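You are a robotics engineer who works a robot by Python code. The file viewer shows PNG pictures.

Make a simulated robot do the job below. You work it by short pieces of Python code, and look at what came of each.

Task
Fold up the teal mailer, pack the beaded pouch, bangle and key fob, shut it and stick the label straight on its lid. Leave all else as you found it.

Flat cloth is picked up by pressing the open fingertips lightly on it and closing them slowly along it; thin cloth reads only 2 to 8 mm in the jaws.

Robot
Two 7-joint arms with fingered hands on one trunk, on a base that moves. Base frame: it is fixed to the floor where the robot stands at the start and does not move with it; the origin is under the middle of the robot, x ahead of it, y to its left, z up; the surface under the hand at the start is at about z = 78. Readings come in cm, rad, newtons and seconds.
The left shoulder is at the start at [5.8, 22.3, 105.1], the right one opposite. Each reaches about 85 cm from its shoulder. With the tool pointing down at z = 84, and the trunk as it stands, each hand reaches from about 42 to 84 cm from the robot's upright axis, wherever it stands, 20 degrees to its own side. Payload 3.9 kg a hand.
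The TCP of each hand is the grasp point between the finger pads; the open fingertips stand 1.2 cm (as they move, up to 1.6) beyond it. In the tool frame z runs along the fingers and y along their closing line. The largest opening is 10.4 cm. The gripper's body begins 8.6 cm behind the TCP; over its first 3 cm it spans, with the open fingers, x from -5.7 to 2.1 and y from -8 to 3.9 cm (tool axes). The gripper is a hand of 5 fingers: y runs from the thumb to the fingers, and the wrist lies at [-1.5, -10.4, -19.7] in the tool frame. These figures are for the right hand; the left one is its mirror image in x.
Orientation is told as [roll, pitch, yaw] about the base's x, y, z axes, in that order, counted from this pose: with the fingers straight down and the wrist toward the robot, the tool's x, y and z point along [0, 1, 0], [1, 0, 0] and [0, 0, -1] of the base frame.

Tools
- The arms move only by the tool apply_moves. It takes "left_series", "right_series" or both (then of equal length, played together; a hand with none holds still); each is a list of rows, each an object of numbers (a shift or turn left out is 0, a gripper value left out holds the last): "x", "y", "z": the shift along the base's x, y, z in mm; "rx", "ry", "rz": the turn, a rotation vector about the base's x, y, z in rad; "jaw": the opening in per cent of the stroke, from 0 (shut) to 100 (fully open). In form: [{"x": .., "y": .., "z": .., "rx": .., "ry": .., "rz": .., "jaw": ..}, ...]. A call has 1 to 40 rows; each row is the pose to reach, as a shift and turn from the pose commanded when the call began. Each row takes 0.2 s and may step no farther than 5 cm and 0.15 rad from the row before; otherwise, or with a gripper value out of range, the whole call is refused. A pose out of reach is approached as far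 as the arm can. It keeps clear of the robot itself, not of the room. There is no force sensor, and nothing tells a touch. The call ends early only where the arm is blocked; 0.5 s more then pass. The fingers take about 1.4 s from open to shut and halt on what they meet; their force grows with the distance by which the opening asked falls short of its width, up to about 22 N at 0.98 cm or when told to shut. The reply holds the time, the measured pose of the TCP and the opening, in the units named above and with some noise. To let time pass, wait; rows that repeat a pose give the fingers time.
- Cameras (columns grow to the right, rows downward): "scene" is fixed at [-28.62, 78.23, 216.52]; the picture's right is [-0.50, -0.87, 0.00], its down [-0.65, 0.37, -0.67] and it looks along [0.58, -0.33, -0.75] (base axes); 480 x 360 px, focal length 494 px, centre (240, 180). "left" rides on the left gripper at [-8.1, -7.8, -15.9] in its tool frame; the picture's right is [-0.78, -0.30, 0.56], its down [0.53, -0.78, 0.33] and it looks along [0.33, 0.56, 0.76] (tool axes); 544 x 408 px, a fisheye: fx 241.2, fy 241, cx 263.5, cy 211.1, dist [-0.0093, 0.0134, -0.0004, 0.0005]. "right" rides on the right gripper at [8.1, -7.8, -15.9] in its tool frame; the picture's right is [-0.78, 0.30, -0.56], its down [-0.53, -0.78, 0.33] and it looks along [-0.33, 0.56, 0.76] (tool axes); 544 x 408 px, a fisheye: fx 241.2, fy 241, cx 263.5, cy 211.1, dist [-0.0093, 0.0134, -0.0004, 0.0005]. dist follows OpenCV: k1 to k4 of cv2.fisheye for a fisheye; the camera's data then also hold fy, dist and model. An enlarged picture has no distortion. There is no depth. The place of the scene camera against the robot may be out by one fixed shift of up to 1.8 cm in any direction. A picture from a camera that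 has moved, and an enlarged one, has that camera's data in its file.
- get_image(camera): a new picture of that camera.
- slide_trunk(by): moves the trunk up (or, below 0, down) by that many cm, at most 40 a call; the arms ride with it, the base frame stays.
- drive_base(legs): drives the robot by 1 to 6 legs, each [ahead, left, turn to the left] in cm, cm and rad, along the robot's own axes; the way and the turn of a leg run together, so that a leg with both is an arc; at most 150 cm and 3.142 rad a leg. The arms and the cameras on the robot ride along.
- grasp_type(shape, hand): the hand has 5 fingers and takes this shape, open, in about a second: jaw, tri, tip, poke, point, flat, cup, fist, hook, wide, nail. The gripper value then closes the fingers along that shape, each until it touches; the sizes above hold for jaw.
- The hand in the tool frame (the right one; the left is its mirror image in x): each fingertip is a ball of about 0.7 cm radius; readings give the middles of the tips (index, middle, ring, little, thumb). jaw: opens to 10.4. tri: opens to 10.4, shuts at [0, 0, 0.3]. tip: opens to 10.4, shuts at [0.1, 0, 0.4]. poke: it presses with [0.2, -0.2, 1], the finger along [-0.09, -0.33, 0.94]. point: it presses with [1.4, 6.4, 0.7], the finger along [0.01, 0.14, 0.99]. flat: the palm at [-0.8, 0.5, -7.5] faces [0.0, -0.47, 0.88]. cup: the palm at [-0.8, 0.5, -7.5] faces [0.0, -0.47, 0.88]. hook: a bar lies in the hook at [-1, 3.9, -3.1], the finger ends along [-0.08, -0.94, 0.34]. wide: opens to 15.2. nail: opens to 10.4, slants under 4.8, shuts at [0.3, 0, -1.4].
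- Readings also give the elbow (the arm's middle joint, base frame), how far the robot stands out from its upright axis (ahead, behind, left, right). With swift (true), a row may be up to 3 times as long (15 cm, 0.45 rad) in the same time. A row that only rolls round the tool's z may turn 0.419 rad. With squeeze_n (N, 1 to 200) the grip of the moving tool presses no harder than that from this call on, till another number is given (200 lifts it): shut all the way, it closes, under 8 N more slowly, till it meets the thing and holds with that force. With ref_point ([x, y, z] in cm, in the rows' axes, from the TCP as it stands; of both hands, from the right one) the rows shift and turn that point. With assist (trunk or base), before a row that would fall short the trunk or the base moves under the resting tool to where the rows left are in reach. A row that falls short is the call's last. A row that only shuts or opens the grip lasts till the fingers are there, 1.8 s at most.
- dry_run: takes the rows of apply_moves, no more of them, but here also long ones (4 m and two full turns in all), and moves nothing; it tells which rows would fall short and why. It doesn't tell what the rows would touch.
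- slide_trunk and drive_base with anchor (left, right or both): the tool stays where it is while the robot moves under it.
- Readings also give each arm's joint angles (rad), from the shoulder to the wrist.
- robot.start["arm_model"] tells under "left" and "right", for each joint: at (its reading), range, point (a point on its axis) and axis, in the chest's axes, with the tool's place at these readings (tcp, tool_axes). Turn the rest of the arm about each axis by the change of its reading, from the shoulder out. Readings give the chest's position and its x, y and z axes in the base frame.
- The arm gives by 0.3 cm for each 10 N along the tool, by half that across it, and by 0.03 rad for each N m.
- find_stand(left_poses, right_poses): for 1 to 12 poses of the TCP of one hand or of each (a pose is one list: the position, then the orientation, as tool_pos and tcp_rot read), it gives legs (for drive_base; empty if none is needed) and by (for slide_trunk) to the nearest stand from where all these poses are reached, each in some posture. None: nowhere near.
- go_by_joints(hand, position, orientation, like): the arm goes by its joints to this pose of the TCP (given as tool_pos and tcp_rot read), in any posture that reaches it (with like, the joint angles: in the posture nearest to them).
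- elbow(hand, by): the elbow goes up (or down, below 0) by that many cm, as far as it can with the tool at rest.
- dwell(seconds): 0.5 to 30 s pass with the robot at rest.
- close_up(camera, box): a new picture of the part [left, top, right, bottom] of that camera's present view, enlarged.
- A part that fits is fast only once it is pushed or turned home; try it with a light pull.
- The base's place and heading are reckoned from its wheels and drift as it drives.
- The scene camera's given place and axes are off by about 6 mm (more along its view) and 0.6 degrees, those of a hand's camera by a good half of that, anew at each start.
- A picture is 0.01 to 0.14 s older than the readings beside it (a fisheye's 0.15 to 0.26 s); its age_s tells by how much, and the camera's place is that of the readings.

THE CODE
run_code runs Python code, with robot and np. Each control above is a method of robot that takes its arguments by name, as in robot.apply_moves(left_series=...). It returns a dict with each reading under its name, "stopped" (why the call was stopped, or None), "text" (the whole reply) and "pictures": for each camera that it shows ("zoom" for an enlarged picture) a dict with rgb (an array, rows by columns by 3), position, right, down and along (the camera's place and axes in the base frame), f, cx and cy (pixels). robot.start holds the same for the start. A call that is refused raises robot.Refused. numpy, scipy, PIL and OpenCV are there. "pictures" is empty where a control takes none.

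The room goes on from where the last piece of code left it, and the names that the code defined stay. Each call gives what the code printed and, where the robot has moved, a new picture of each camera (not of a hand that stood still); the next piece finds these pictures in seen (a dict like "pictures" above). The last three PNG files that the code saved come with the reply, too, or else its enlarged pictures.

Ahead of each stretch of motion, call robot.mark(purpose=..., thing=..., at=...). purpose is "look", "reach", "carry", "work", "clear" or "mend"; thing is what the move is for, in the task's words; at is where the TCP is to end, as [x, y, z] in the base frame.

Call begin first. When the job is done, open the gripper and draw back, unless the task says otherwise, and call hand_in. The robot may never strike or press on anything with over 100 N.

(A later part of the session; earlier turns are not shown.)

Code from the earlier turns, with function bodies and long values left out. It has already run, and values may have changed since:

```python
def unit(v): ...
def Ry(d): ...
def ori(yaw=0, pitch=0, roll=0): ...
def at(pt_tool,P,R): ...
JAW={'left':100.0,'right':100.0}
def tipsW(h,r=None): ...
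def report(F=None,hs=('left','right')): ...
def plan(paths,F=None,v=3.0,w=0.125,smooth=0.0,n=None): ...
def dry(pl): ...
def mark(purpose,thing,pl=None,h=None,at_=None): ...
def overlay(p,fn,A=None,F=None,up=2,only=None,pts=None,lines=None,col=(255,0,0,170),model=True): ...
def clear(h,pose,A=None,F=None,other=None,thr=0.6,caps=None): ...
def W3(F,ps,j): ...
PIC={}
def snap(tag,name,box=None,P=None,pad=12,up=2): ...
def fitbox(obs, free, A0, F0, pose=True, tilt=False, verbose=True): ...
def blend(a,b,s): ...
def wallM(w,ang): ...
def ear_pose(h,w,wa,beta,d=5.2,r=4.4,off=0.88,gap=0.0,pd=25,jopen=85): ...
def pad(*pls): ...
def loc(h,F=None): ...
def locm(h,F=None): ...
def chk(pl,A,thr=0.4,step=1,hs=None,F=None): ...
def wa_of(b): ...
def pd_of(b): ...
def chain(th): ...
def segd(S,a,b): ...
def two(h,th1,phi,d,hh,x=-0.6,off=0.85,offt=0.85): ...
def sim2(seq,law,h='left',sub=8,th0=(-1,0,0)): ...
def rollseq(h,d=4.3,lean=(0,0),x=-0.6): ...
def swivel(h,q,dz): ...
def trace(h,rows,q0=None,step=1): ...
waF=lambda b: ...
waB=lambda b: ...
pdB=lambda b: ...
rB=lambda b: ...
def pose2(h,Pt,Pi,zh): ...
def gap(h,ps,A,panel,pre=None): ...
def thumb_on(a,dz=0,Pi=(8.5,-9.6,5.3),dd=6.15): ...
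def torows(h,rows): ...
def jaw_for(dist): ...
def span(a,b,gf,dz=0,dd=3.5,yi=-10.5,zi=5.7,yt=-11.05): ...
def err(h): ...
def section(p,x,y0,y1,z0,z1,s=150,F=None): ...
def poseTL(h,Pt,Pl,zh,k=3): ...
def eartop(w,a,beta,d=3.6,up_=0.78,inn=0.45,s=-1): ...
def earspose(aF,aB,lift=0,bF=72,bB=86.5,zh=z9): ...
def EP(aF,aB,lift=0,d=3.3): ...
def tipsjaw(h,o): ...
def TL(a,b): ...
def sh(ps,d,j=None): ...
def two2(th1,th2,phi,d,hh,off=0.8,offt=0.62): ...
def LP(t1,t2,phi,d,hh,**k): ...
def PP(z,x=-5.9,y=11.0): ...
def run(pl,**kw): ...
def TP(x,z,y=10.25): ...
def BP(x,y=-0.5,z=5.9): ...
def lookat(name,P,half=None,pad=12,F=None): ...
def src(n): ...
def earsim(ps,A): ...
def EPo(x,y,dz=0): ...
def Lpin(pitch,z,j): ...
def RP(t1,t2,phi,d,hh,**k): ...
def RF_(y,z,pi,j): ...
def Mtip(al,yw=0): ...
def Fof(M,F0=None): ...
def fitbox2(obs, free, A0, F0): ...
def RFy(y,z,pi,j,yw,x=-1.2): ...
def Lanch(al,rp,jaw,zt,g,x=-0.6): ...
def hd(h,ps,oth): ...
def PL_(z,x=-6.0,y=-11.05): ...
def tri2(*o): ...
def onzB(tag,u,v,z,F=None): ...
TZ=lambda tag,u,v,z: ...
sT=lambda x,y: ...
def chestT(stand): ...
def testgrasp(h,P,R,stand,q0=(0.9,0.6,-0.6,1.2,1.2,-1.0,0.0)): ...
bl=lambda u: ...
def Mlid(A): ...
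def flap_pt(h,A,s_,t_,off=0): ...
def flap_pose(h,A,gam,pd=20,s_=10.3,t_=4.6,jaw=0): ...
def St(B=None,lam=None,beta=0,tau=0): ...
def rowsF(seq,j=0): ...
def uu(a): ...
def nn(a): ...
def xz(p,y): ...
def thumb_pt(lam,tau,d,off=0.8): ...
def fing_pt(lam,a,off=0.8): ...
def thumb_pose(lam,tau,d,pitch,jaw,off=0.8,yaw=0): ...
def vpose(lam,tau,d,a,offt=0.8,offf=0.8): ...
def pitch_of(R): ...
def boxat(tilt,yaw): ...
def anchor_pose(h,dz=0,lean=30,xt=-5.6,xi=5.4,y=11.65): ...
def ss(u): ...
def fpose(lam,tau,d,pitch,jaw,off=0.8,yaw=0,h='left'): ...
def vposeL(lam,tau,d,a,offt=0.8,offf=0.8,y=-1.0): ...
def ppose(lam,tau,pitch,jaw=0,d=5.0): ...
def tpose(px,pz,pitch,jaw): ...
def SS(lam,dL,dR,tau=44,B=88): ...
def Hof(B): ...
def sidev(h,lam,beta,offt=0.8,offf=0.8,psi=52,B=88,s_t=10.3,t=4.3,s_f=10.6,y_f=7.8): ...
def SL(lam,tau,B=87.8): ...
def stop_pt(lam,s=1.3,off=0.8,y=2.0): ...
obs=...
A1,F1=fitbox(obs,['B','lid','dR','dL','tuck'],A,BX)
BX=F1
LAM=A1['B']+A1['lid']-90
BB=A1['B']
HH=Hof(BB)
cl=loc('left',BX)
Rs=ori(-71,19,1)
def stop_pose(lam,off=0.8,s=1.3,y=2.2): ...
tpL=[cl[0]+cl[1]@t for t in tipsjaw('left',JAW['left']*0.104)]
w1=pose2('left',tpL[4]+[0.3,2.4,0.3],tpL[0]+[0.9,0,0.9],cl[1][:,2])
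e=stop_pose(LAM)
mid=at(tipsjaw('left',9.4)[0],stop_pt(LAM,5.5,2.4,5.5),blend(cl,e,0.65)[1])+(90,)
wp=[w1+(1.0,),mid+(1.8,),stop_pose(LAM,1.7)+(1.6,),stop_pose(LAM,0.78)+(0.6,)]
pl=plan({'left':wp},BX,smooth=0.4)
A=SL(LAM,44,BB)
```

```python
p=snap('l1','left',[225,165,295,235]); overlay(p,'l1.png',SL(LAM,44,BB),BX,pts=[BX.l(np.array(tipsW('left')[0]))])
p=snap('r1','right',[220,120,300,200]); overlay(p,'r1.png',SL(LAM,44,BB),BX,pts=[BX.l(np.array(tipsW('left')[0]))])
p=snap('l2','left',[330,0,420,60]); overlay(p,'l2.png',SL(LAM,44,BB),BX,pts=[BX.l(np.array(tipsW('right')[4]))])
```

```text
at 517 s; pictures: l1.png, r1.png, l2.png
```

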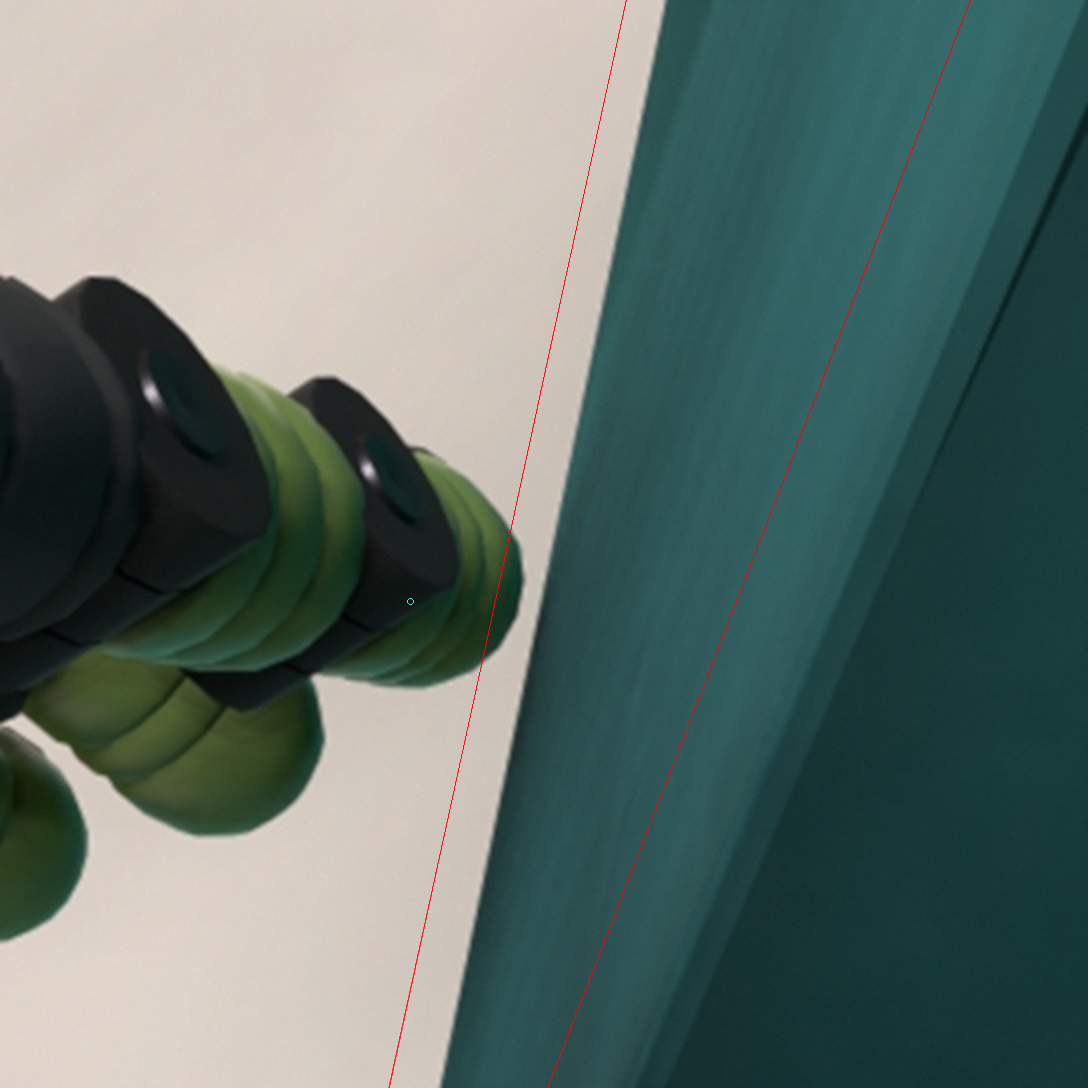

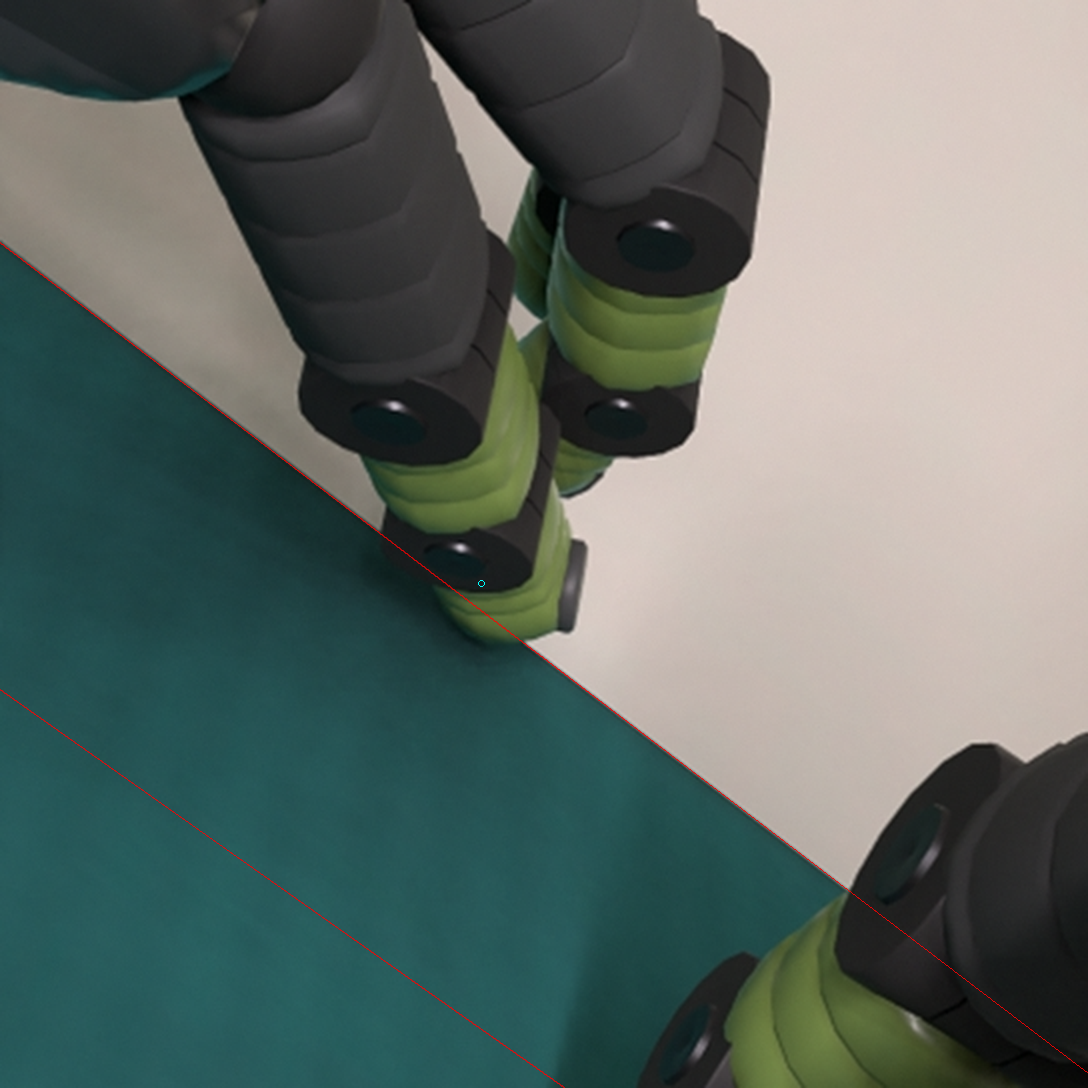

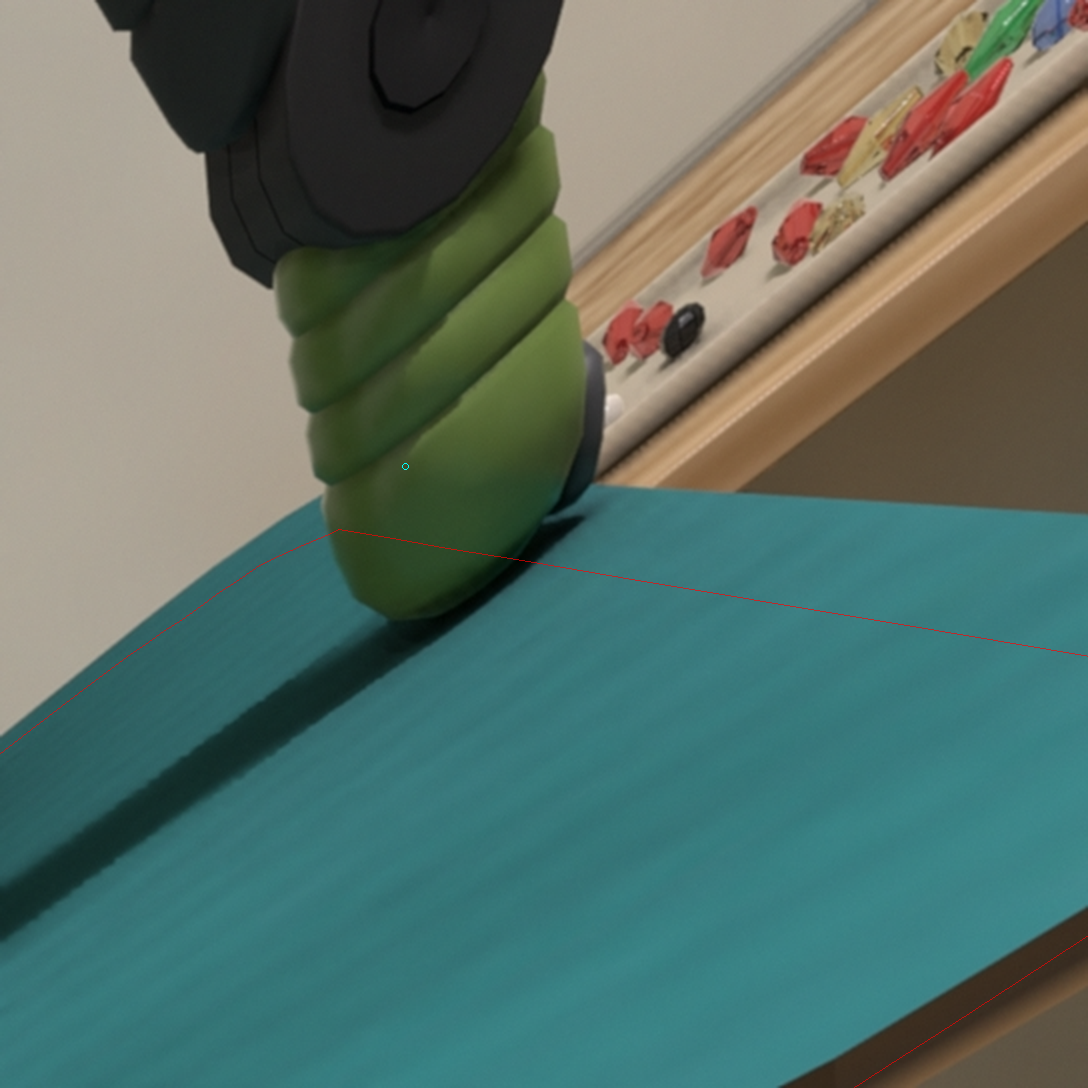

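```python
from scipy.optimize import brentq
OFFR=np.array([0.18,0.08,-0.08])
def vposeJ(lam,tau,d,jaw,offt=0.82,offf=0.76):
    a=brentq(lambda a: vpose(lam,tau,d,a,offt,offf)[2]-jaw,0.5,9); ps=vpose(lam,tau,d,a,offt,offf); return (ps[0]+OFFR,ps[1],jaw),a
J0=JAW['right']
seqV=[(52.2,46,5.55,J0),(52.5,52,5.5,J0),(53,59,5.42,J0-3.1),(53.4,66,5.35,J0-3.1),(53.8,73,5.28,J0-6.2),(54.3,80,5.2,J0-9.3),(54.8,87,5.15,J0-9.3),(55.4,94,5.1,J0-12.4),(56,100,5.05,J0-15.5),(56.6,105,5.0,J0-18.6),(57,108,5.0,J0-18.6)]
rowsV=[];rowsS=[]
for i,(lam,tau,d,j) in enumerate(seqV):
    ps,a=vposeJ(lam,tau,d,j); rowsV.append(W3(BX,ps[:2],j)); print(lam,tau,round(a,2),np.round(ps[0],2),round(pitch_of(ps[1]),1))
    e=stop_pose(lam,0.78-0.22*min(1,(i+1)/2)-0.25*(i/10),s=1.3+0.2*min(1,(i+1)/2)); rowsS.append(W3(BX,e[:2],100))
pl={'right':rowsV,'left':rowsS}; print(np.round(loc('right',BX)[0],2),pitch_of(loc('right',BX)[1]))
chk(pl,lambda i: SL(seqV[i][0],seqV[i][1],BB),thr=-0.25,step=2); r_=dry(pl)
```

```text
52.2 46 2.76 [-5.05  0.08 15.8 ] -7.0
52.5 52 2.93 [-5.    0.08 15.4 ] -3.4
53 59 2.78 [-5.06  0.08 15.01] 2.2
53.4 66 3.07 [-4.88  0.08 14.54] 5.6
53.8 73 2.98 [-4.83  0.08 14.2 ] 10.9
54.3 80 2.92 [-4.74  0.08 13.86] 16.2
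54.8 87 3.39 [-4.4   0.08 13.38] 18.2
55.4 94 3.39 [-4.23  0.08 13.05] 23.1
56 100 3.35 [-4.1   0.08 12.8 ] 27.6
56.6 105 3.23 [-4.03  0.08 12.61] 32.3
57 108 3.56 [-3.81  0.08 12.38] 32.0
[-5.02  0.07 16.24] -10.035130844614297
2 left ['lid:f0d -0.4']
4 left ['lid:f0d -0.4']
6 right ['tuck:td -0.3']
6 left ['lid:f0d -0.5']
8 right ['tuck:td -0.3']
8 left ['lid:f0d -0.5']
10 right ['tuck:td -0.3']
10 left ['lid:f0d -0.6']
dry 11 every row is in reach
left fingertips at the last pose, as now bent (base frame): [[56.0, 33.5, 86.2], [57.3, 34.6, 86.2], [58.5, 35.8, 86.5], [59.0, 37.5, 88.3], [48.6, 41.8, 82.6]]
right fingertips at the last pose, as now bent (base frame): [[50.6, 29.1, 92.4], [51.3, 27.6, 92.5], [51.9, 26.1, 92.8], [52.0, 24.5, 93.8], [44.5, 25.4, 88.1]]
at 517 s; pictures: scene
```

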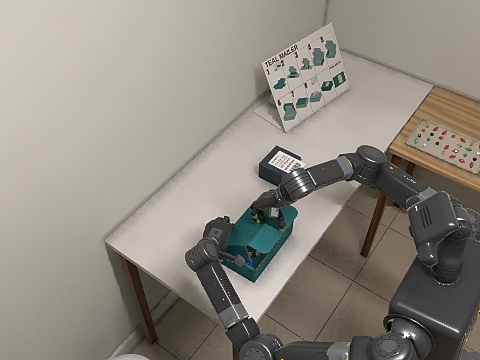

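```python
mark('work','fold the tuck flap of the teal mailer',pl,'right')
r=run(pl); report(BX,['left','right'])
pl_=snap('l0','left',[230,0,500,340]); p=snap('s0','scene',[205,170,315,280]); pr_=snap('r0','right')
A=SL(57,106,BB)
overlay(PIC['s0'],'s0.png',A,BX); overlay(PIC['r0'],'r0.png',A,BX); overlay(PIC['l0'],'l0.png',A,BX)
```

```text
t 519.7 stopped None
left tcp [5.47 7.75 6.77] err [ 0.1  -0.04  0.08] [-0.006  0.001  0.006] open 10.4 jaw q [ 1.21  0.41 -0.67  1.19  1.52 -1.2  -0.82] elbow [-25.  35.  13.]
   tips [[6.66, 2.11, 8.63], [8.34, 2.71, 8.35], [9.88, 3.25, 8.63], [11.2, 4.48, 10.54], [3.75, 12.96, 4.7]]
right tcp [-4.07 -0.07 12.62] err [-0.26 -0.15  0.24] [-0.001 -0.001  0.009] open 5.0 wide q [ 1.61  0.38 -1.56  2.05  0.24 -1.64  1.57] elbow [-24. -32.  23.]
   tips [[-1.2, 0.58, 13.96], [-1.12, -1.14, 14.02], [-1.6, -2.75, 14.11], [-1.96, -4.24, 15.34], [-6.74, -0.1, 10.65]]
at 520 s; pictures: scene, right, left, s0.png, r0.png, l0.png
```

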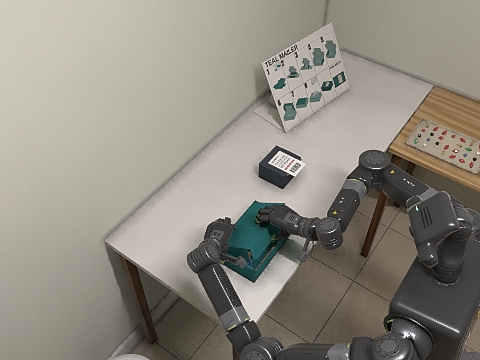

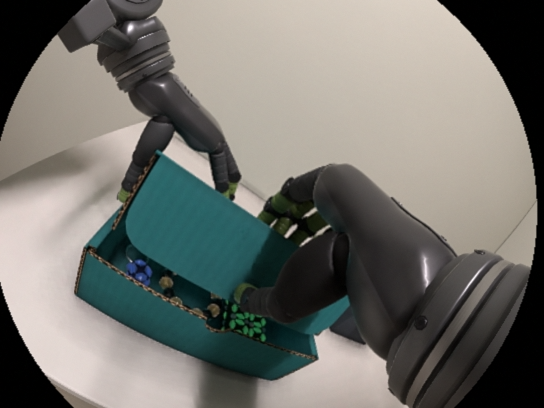

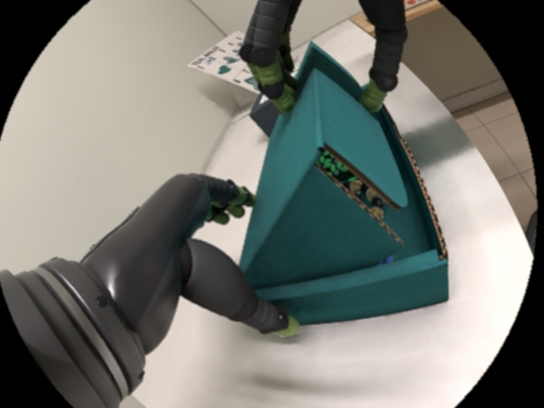

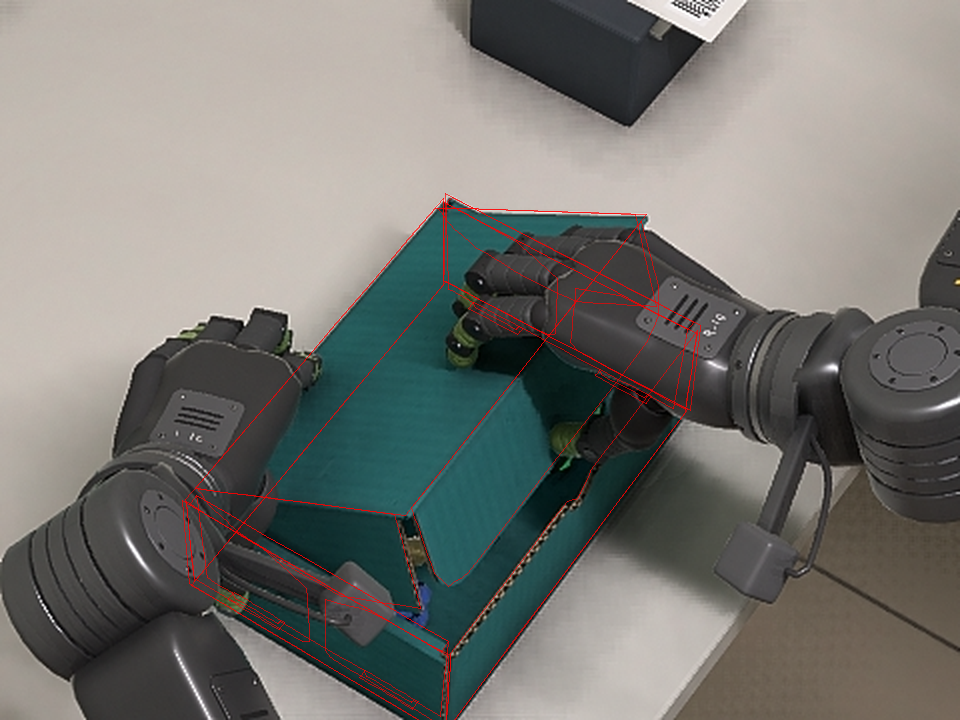

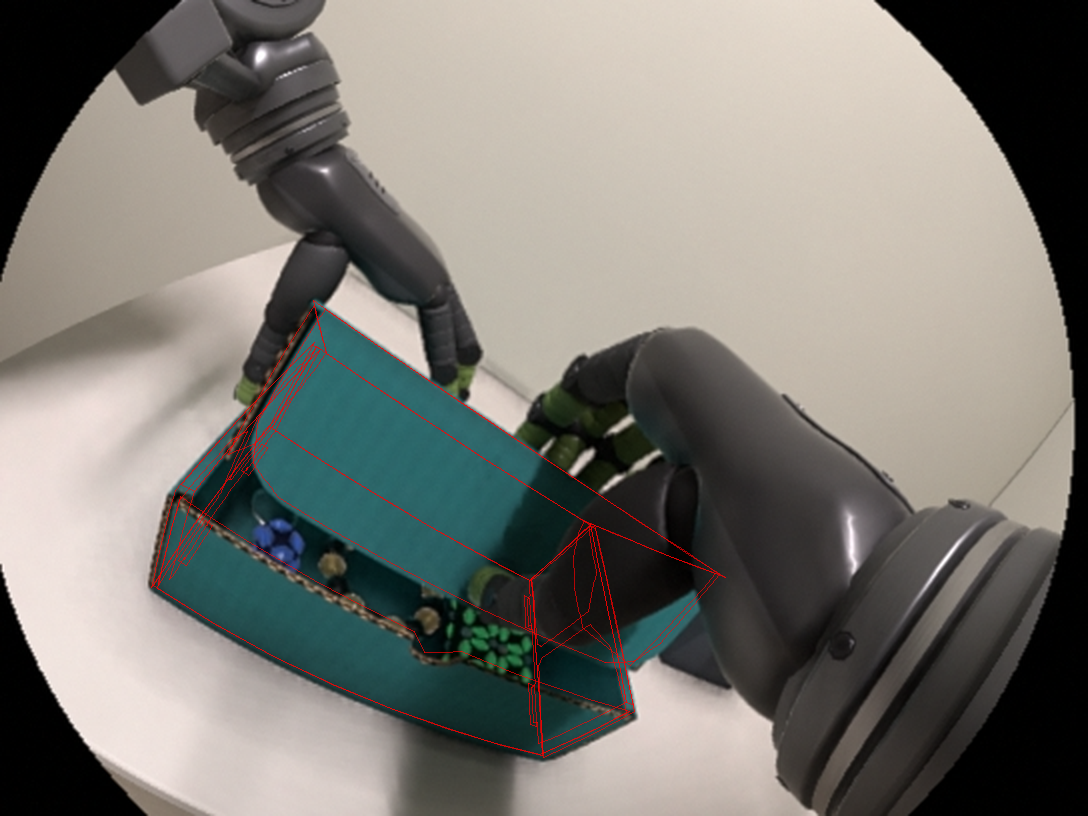

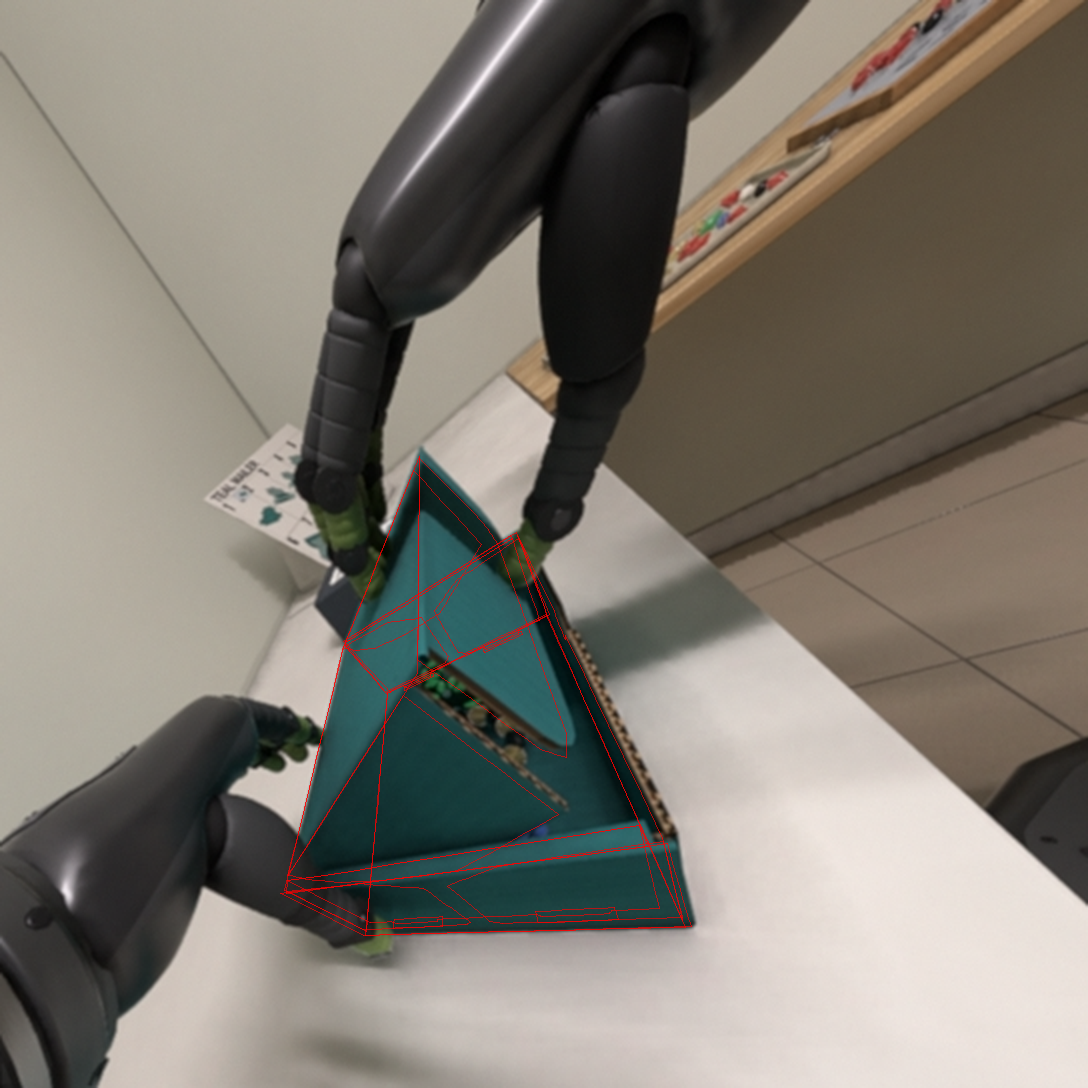

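```python
cr=loc('right',BX); cl=loc('left',BX); Hh=xz(HH,0)
def rotH(ps,deg): Q=Ry(-deg); return (Hh+Q@(ps[0]-Hh),Q@ps[1])
print(np.round(rotH((np.array([0,0,15.]),np.eye(3)),10)[0],2))
tipL=cl[0]+cl[1]@tipsjaw('left',10.4)[0]
rowsV=[];rowsS=[]
for dl in (1.5,4.2,7,9.6,11.5):
    rowsV.append(W3(BX,rotH(cr,dl),JAW['right'])); t2=rotH((tipL,cl[1]),dl)[0]; rowsS.append(W3(BX,(cl[0]+t2-tipL,cl[1]),100))
pl={'right':rowsV,'left':rowsS}; print(clear('right',rowsV[-1],SL(68,106,BB),other=rowsS[-1],thr=0.6)); r_=dry(pl)
mark('work','tuck the lid of the teal mailer in',pl,'right')
r=run(pl); report(BX,['left','right'])
pl_=snap('l0','left',[250,20,480,330]); p=snap('s0','scene',[225,215,305,295]); pr_=snap('r0','right',[60,170,340,400])
A=SL(68,106,BB)
overlay(PIC['s0'],'s0.png',A,BX)
```

```text
[-1.23  0.   13.56]
['F:td 0.3', 'lid:f1d -0.2', 'tuck:td -0.5']
dry 5 every row is in reach
left fingertips at the last pose, as now bent (base frame): [[55.9, 33.3, 86.2], [57.1, 34.5, 85.9], [58.3, 35.7, 86.3], [58.9, 37.4, 88.1], [48.5, 41.8, 82.3]]
right fingertips at the last pose, as now bent (base frame): [[48.9, 28.3, 90.1], [49.7, 26.8, 90.1], [49.9, 25.1, 90.2], [50.0, 23.5, 91.2], [44.9, 25.6, 85.7]]
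t 521.3 stopped None
left tcp [5.24 7.71 6.67] err [ 0.06 -0.08  0.22] [-0.01  -0.     0.005] open 10.39 jaw q [ 1.2   0.41 -0.67  1.19  1.53 -1.2  -0.82] elbow [-25.  35.  13.]
   tips [[6.39, 2.17, 8.28], [8.11, 2.67, 8.28], [9.65, 3.21, 8.55], [10.96, 4.44, 10.46], [3.53, 12.91, 4.58]]
right tcp [-4.9   0.04 10.1 ] err [-0.3  -0.04  0.1 ] [-0.003  0.004  0.006] open 4.96 wide q [ 1.53  0.37 -1.7   2.09 -0.09 -1.69  1.67] elbow [-24. -32.  20.]
   tips [[-2.35, 0.68, 11.98], [-2.31, -1.01, 11.99], [-2.61, -2.66, 12.34], [-3.18, -4.17, 13.35], [-7.06, -0.03, 7.68]]
at 521 s; pictures: scene, right, l0.png, r0.png, s0.png
```

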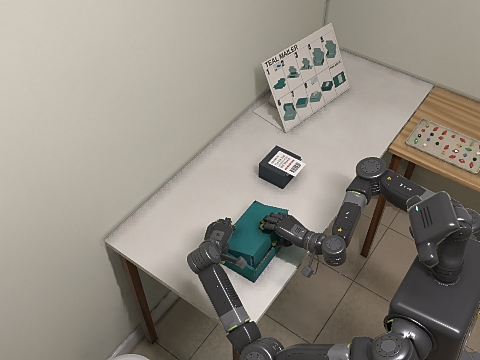

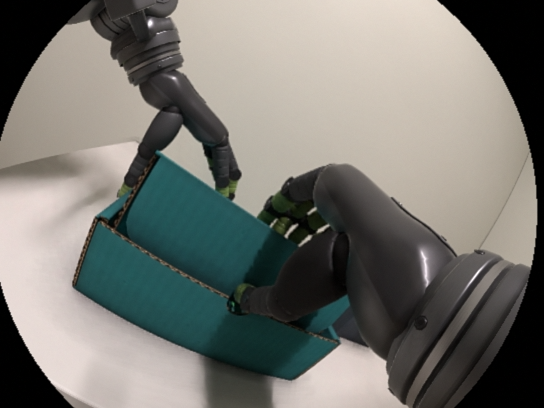

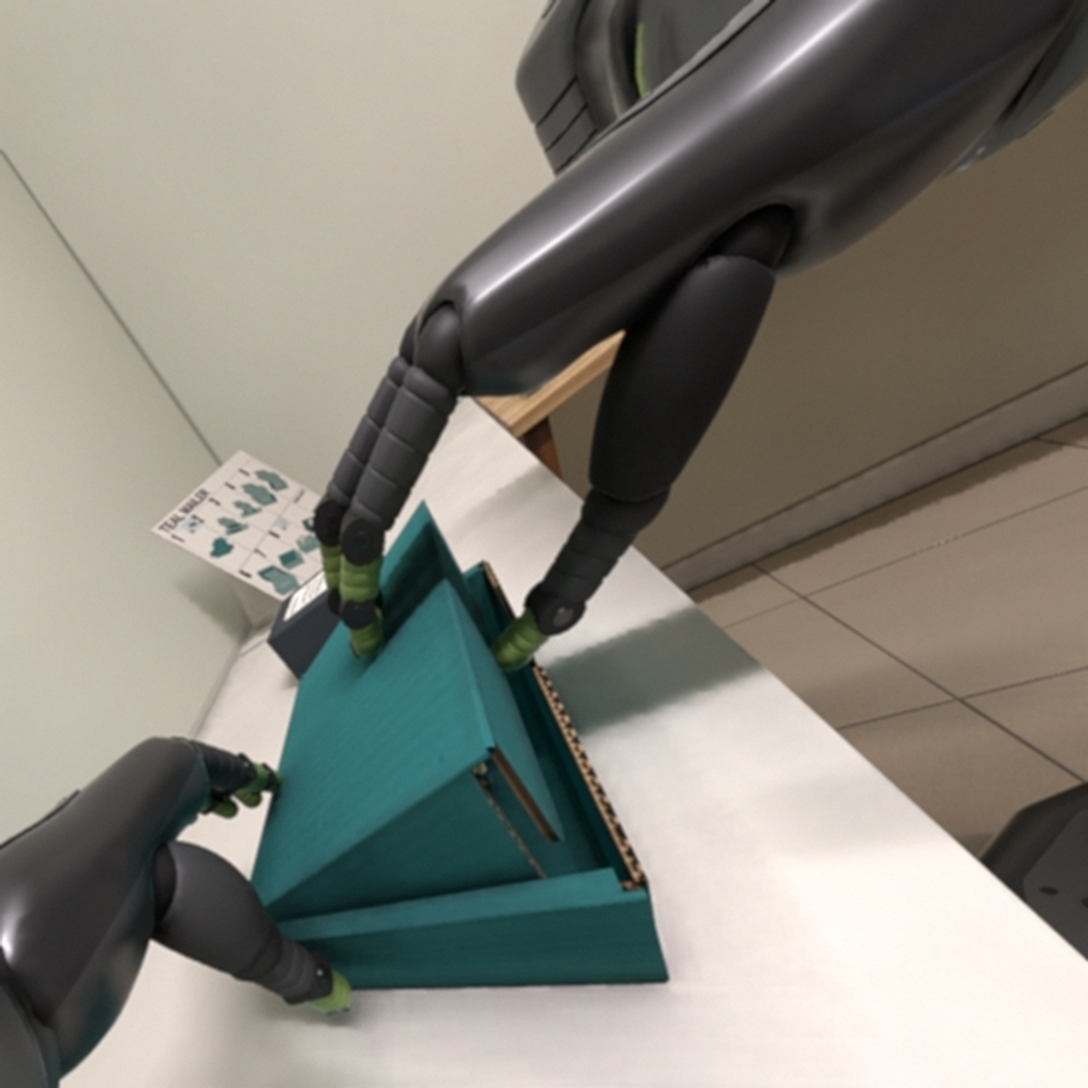

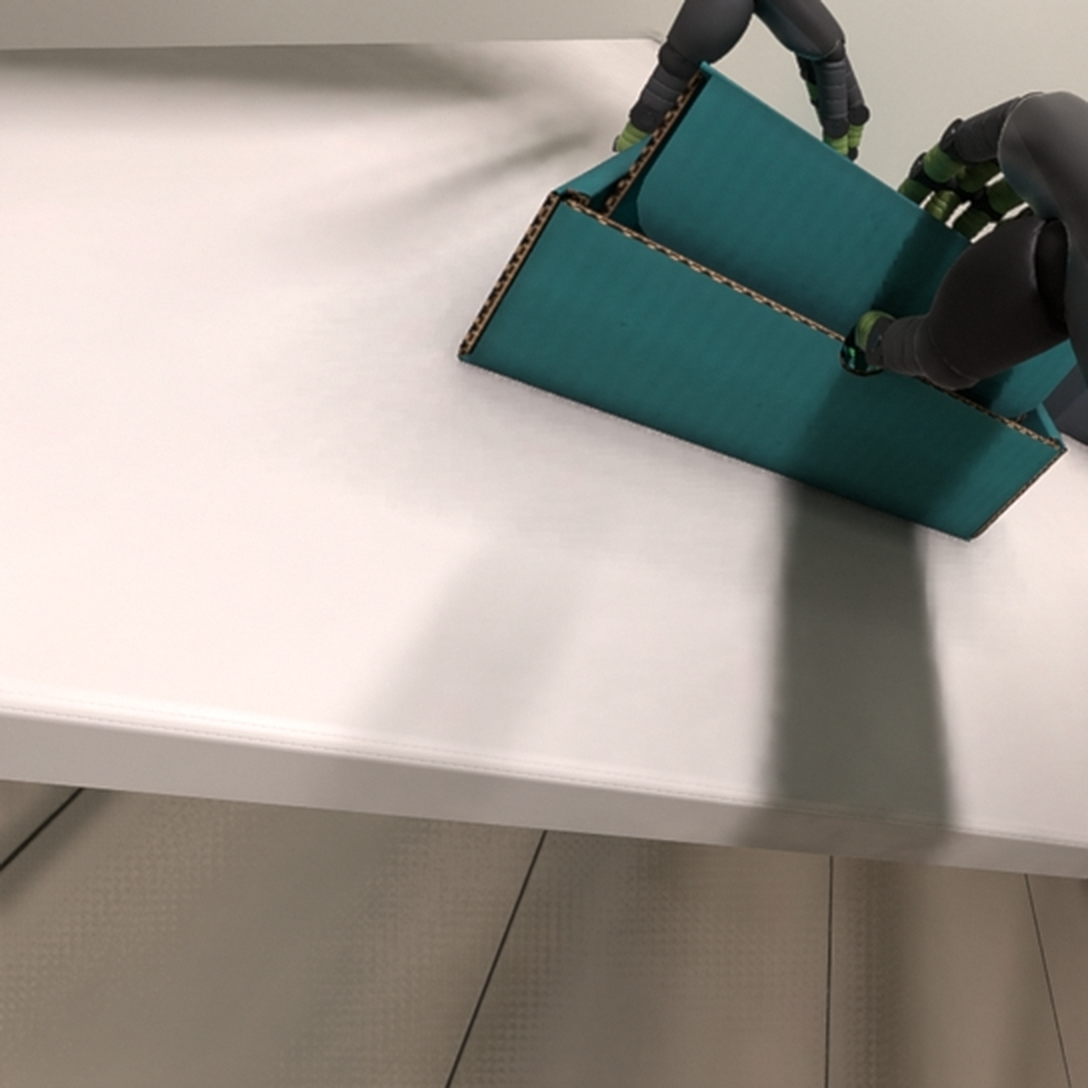

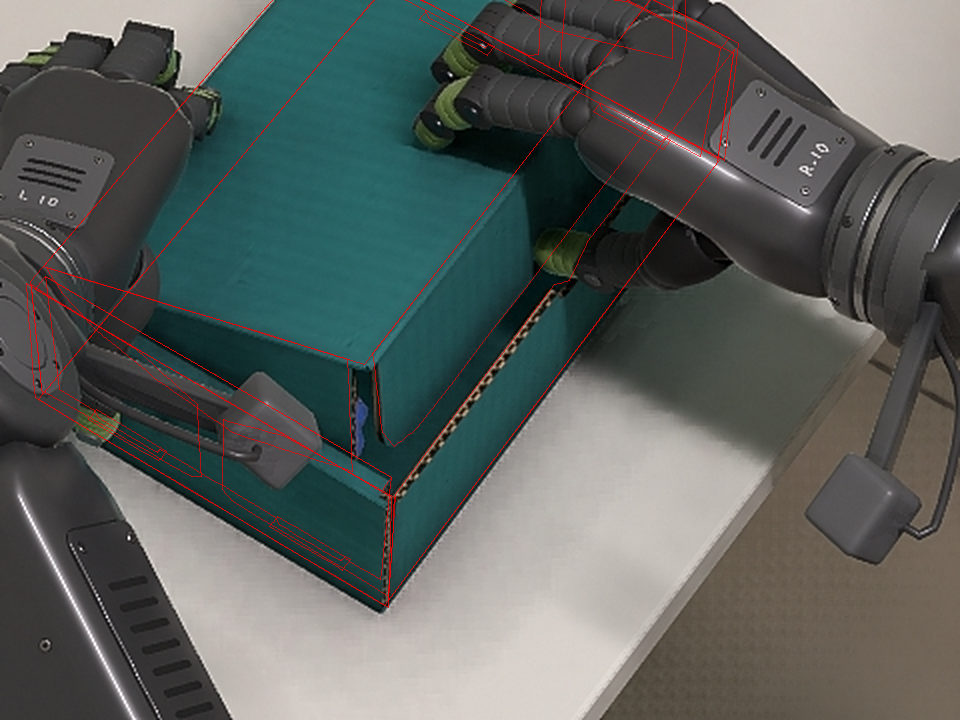

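```python
cr=loc('right',BX); cl=loc('left',BX)
tR=[cr[0]+cr[1]@t for t in tipsjaw('right',JAW['right']*0.104)]; print(np.round(tR[0],2),np.round(tR[4],2))
pts=[(0.5,[-7.75,7.95]),(1.7,[-9.0,8.2]),(5,[-10.0,7.8]),(9.5,[-10.5,7.0]),(14.5,[-10.8,6.2]),(19,[-10.9,5.6]),(22.5,[-11.0,5.1]),(24.6,[-11.0,4.8])]
rowsV=[]; lams=[]
for dl,th in pts:
    f=rotH((tR[0],cr[1]),dl)[0]; t=xz(th,tR[4][1]); e=unit((f-t)[[0,2]])
    ps=pose2('right',t,f,[e[1],0,-e[0]]); rowsV.append(W3(BX,ps[:2],ps[2])); lams.append(68.3+dl); print(dl,np.round(f,2),round(pitch_of(ps[1]),1),round(ps[2],1))
up=(cl[0]+np.array([-1.0,3.0,5.0]),cl[1])
rowsS=[W3(BX,blend(cl,up,ss(max(0,(i-1)/6))),100) for i in range(8)]
pl={'right':rowsV,'left':rowsS}
chk(pl,lambda i: SL(min(lams[i],92),[104,97,95,93,91,89,88,87][i],BB),thr=0.3); r_=dry(pl)
```

```text
[-2.07  0.68 11.92] [-6.78  0.08  7.58]
0.5 [-2.11  0.68 11.84] 35.4 51.7
1.7 [-2.2   0.68 11.63] 27.5 59.1
5 [-2.44  0.68 11.06] 24.0 65.1
9.5 [-2.7   0.68 10.26] 23.3 67.1
14.5 [-2.93  0.68  9.34] 22.4 67.4
19 [-3.06  0.68  8.51] 21.0 66.3
22.5 [-3.12  0.68  7.85] 19.9 66.2
24.6 [-3.13  0.68  7.46] 19.3 65.8
0 right ['lid:f1d -0.2']
0 left ['B:f1d -0.1', 'lid:f0d -0.6']
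1 right ['lid:f1d -0.2']
1 left ['B:f1d -0.1', 'lid:f0d -0.5']
2 right ['lid:f1d -0.2']
2 left ['B:f1d 0.3', 'lid:f0d -0.1']
3 right ['lid:f1d -0.2']
4 right ['lid:f1d -0.2']
5 right ['lid:f1d -0.2']
6 right ['lid:f1d -0.2']
7 right ['lid:f1d -0.4']
dry 8 every row is in reach
left fingertips at the last pose, as now bent (base frame): [[53.6, 35.5, 91.0], [54.9, 36.7, 90.9], [56.1, 37.9, 91.3], [56.7, 39.6, 93.1], [46.3, 44.1, 87.3]]
right fingertips at the last pose, as now bent (base frame): [[47.1, 27.4, 85.3], [47.9, 25.9, 85.3], [48.5, 24.4, 85.6], [49.0, 23.0, 86.8], [42.0, 24.2, 83.2]]
at 521 s; pictures: scene
```

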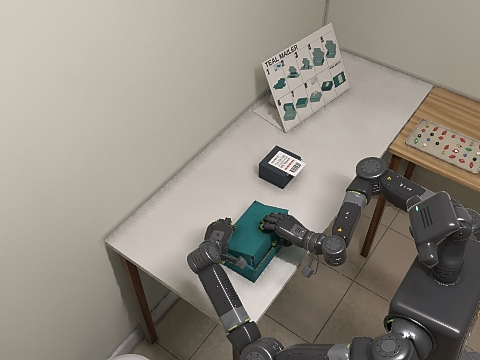

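```python
mark('work','press the lid of the teal mailer shut',pl,'right')
r=run(pl); report(BX,['left','right'])
pl_=snap('l0','left',[220,120,480,380]); p=snap('s0','scene',[210,195,310,295]); pr_=snap('r0','right',[90,130,340,380])
```

```text
t 524.0 stopped None
left tcp [ 4.25 10.7  11.26] err [ 0.07 -0.08 -0.19] [0.005 0.001 0.002] open 10.29 jaw q [ 1.25  0.48 -0.64  1.27  1.56 -1.29 -0.75] elbow [-26.  37.  15.]
   tips [[5.36, 5.22, 12.82], [7.1, 5.63, 12.79], [8.64, 6.16, 13.07], [9.96, 7.36, 15.0], [2.56, 15.94, 9.24]]
right tcp [-7.15 -0.06  6.74] err [-0.03 -0.14  0.33] [-0.002 -0.01   0.002] open 6.92 wide q [ 1.52  0.38 -1.54  2.05  0.37 -1.65  1.56] elbow [-24. -32.  21.]
   tips [[-3.06, 0.52, 7.8], [-2.94, -1.19, 7.79], [-3.24, -2.79, 8.14], [-3.43, -4.27, 9.49], [-11.12, -0.09, 5.04]]
at 524 s; pictures: scene, right, left, l0.png, s0.png, r0.png
```

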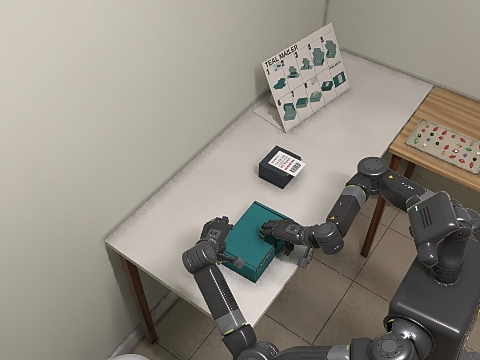

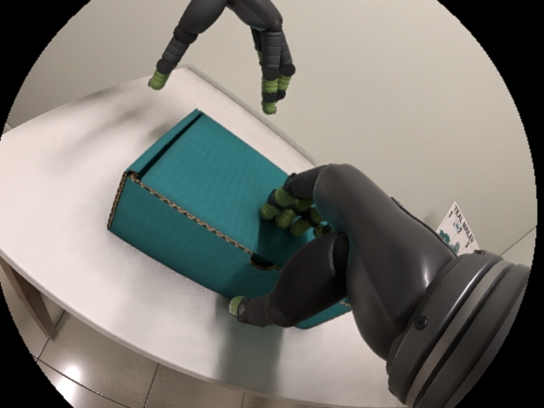

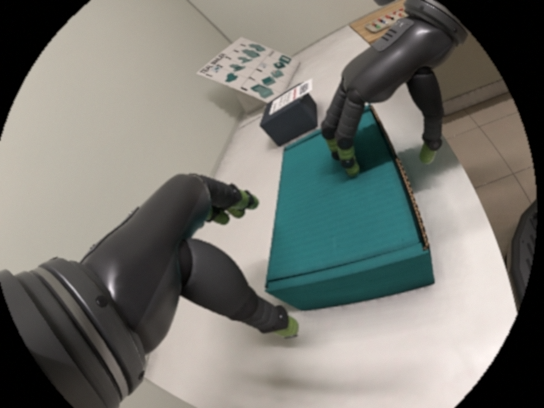

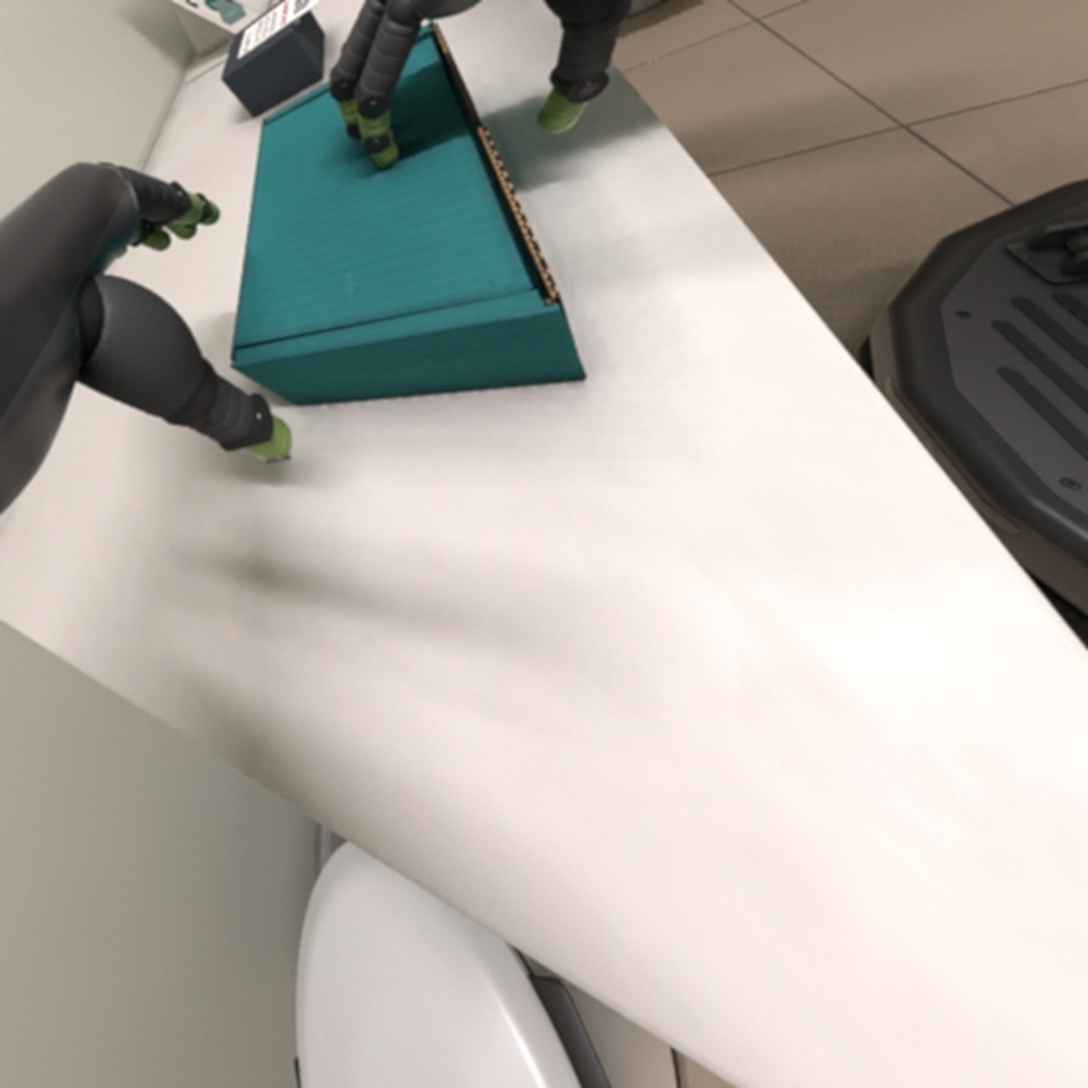

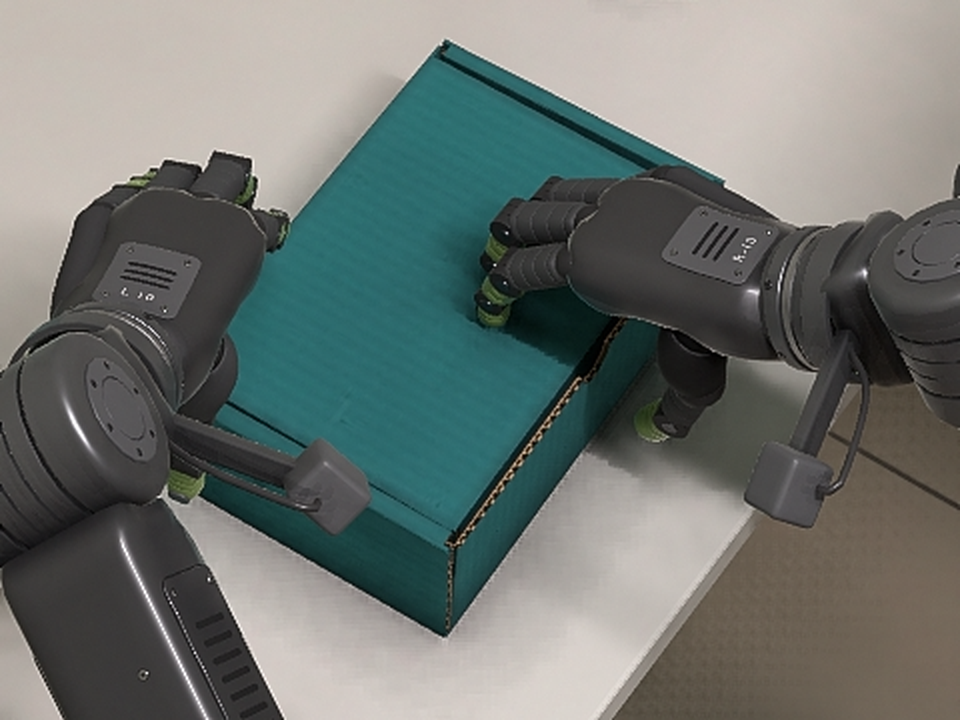

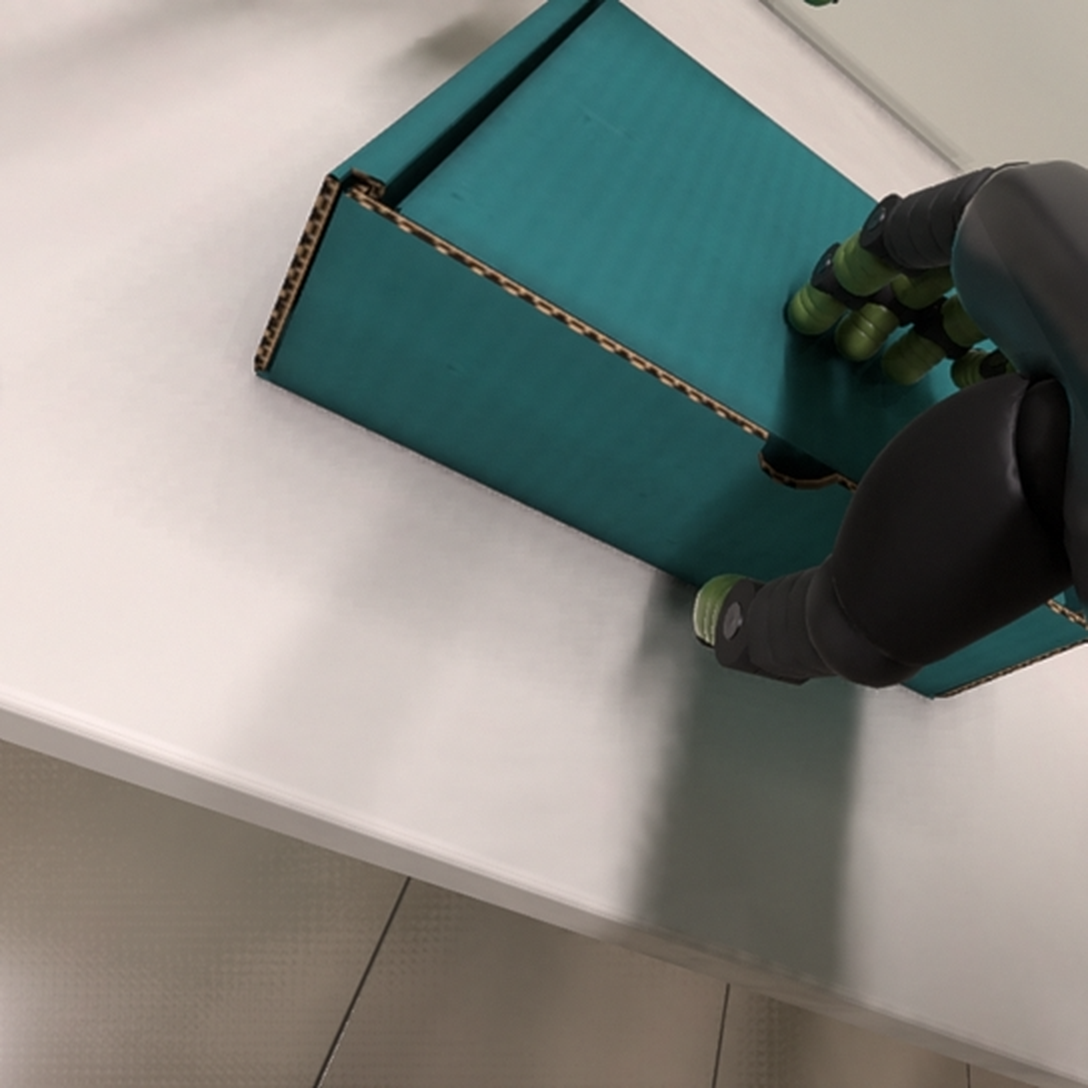

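```python
cr=loc('right',BX)
pl={'right':[W3(BX,(cr[0]+np.array([-0.05,-0.1,0.7]),cr[1]),JAW['right']),W3(BX,(cr[0]+np.array([-0.3,-0.6,2.1]),cr[1]),JAW['right'])]}
mark('clear','lid of the teal mailer',pl,'right')
r=run(pl); report(BX,['left','right'])
pl_=snap('l0','left',[250,90,460,330]); p=snap('s0','scene',[210,195,310,295]); pr_=snap('r0','right',[90,110,370,350])
```

```text
t 525.1 stopped None
left tcp [ 4.28 10.7  11.3 ] err [ 0.1  -0.09 -0.15] [0.005 0.001 0.002] open 10.29 jaw q [ 1.25  0.48 -0.64  1.26  1.56 -1.29 -0.75] elbow [-26.  37.  15.]
   tips [[5.39, 5.21, 12.86], [7.13, 5.63, 12.83], [8.67, 6.15, 13.11], [9.99, 7.36, 15.04], [2.59, 15.94, 9.28]]
right tcp [-7.57 -0.52  8.65] err [-0.14 -0.    0.14] [ 0.    -0.005 -0.   ] open 6.82 wide q [ 1.56  0.39 -1.51  2.08  0.43 -1.67  1.55] elbow [-24. -32.  22.]
   tips [[-3.47, 0.05, 9.69], [-3.58, -1.72, 9.6], [-3.66, -3.26, 10.02], [-3.84, -4.75, 11.37], [-11.55, -0.54, 6.97]]
at 525 s; pictures: scene, right, l0.png, s0.png, r0.png
```

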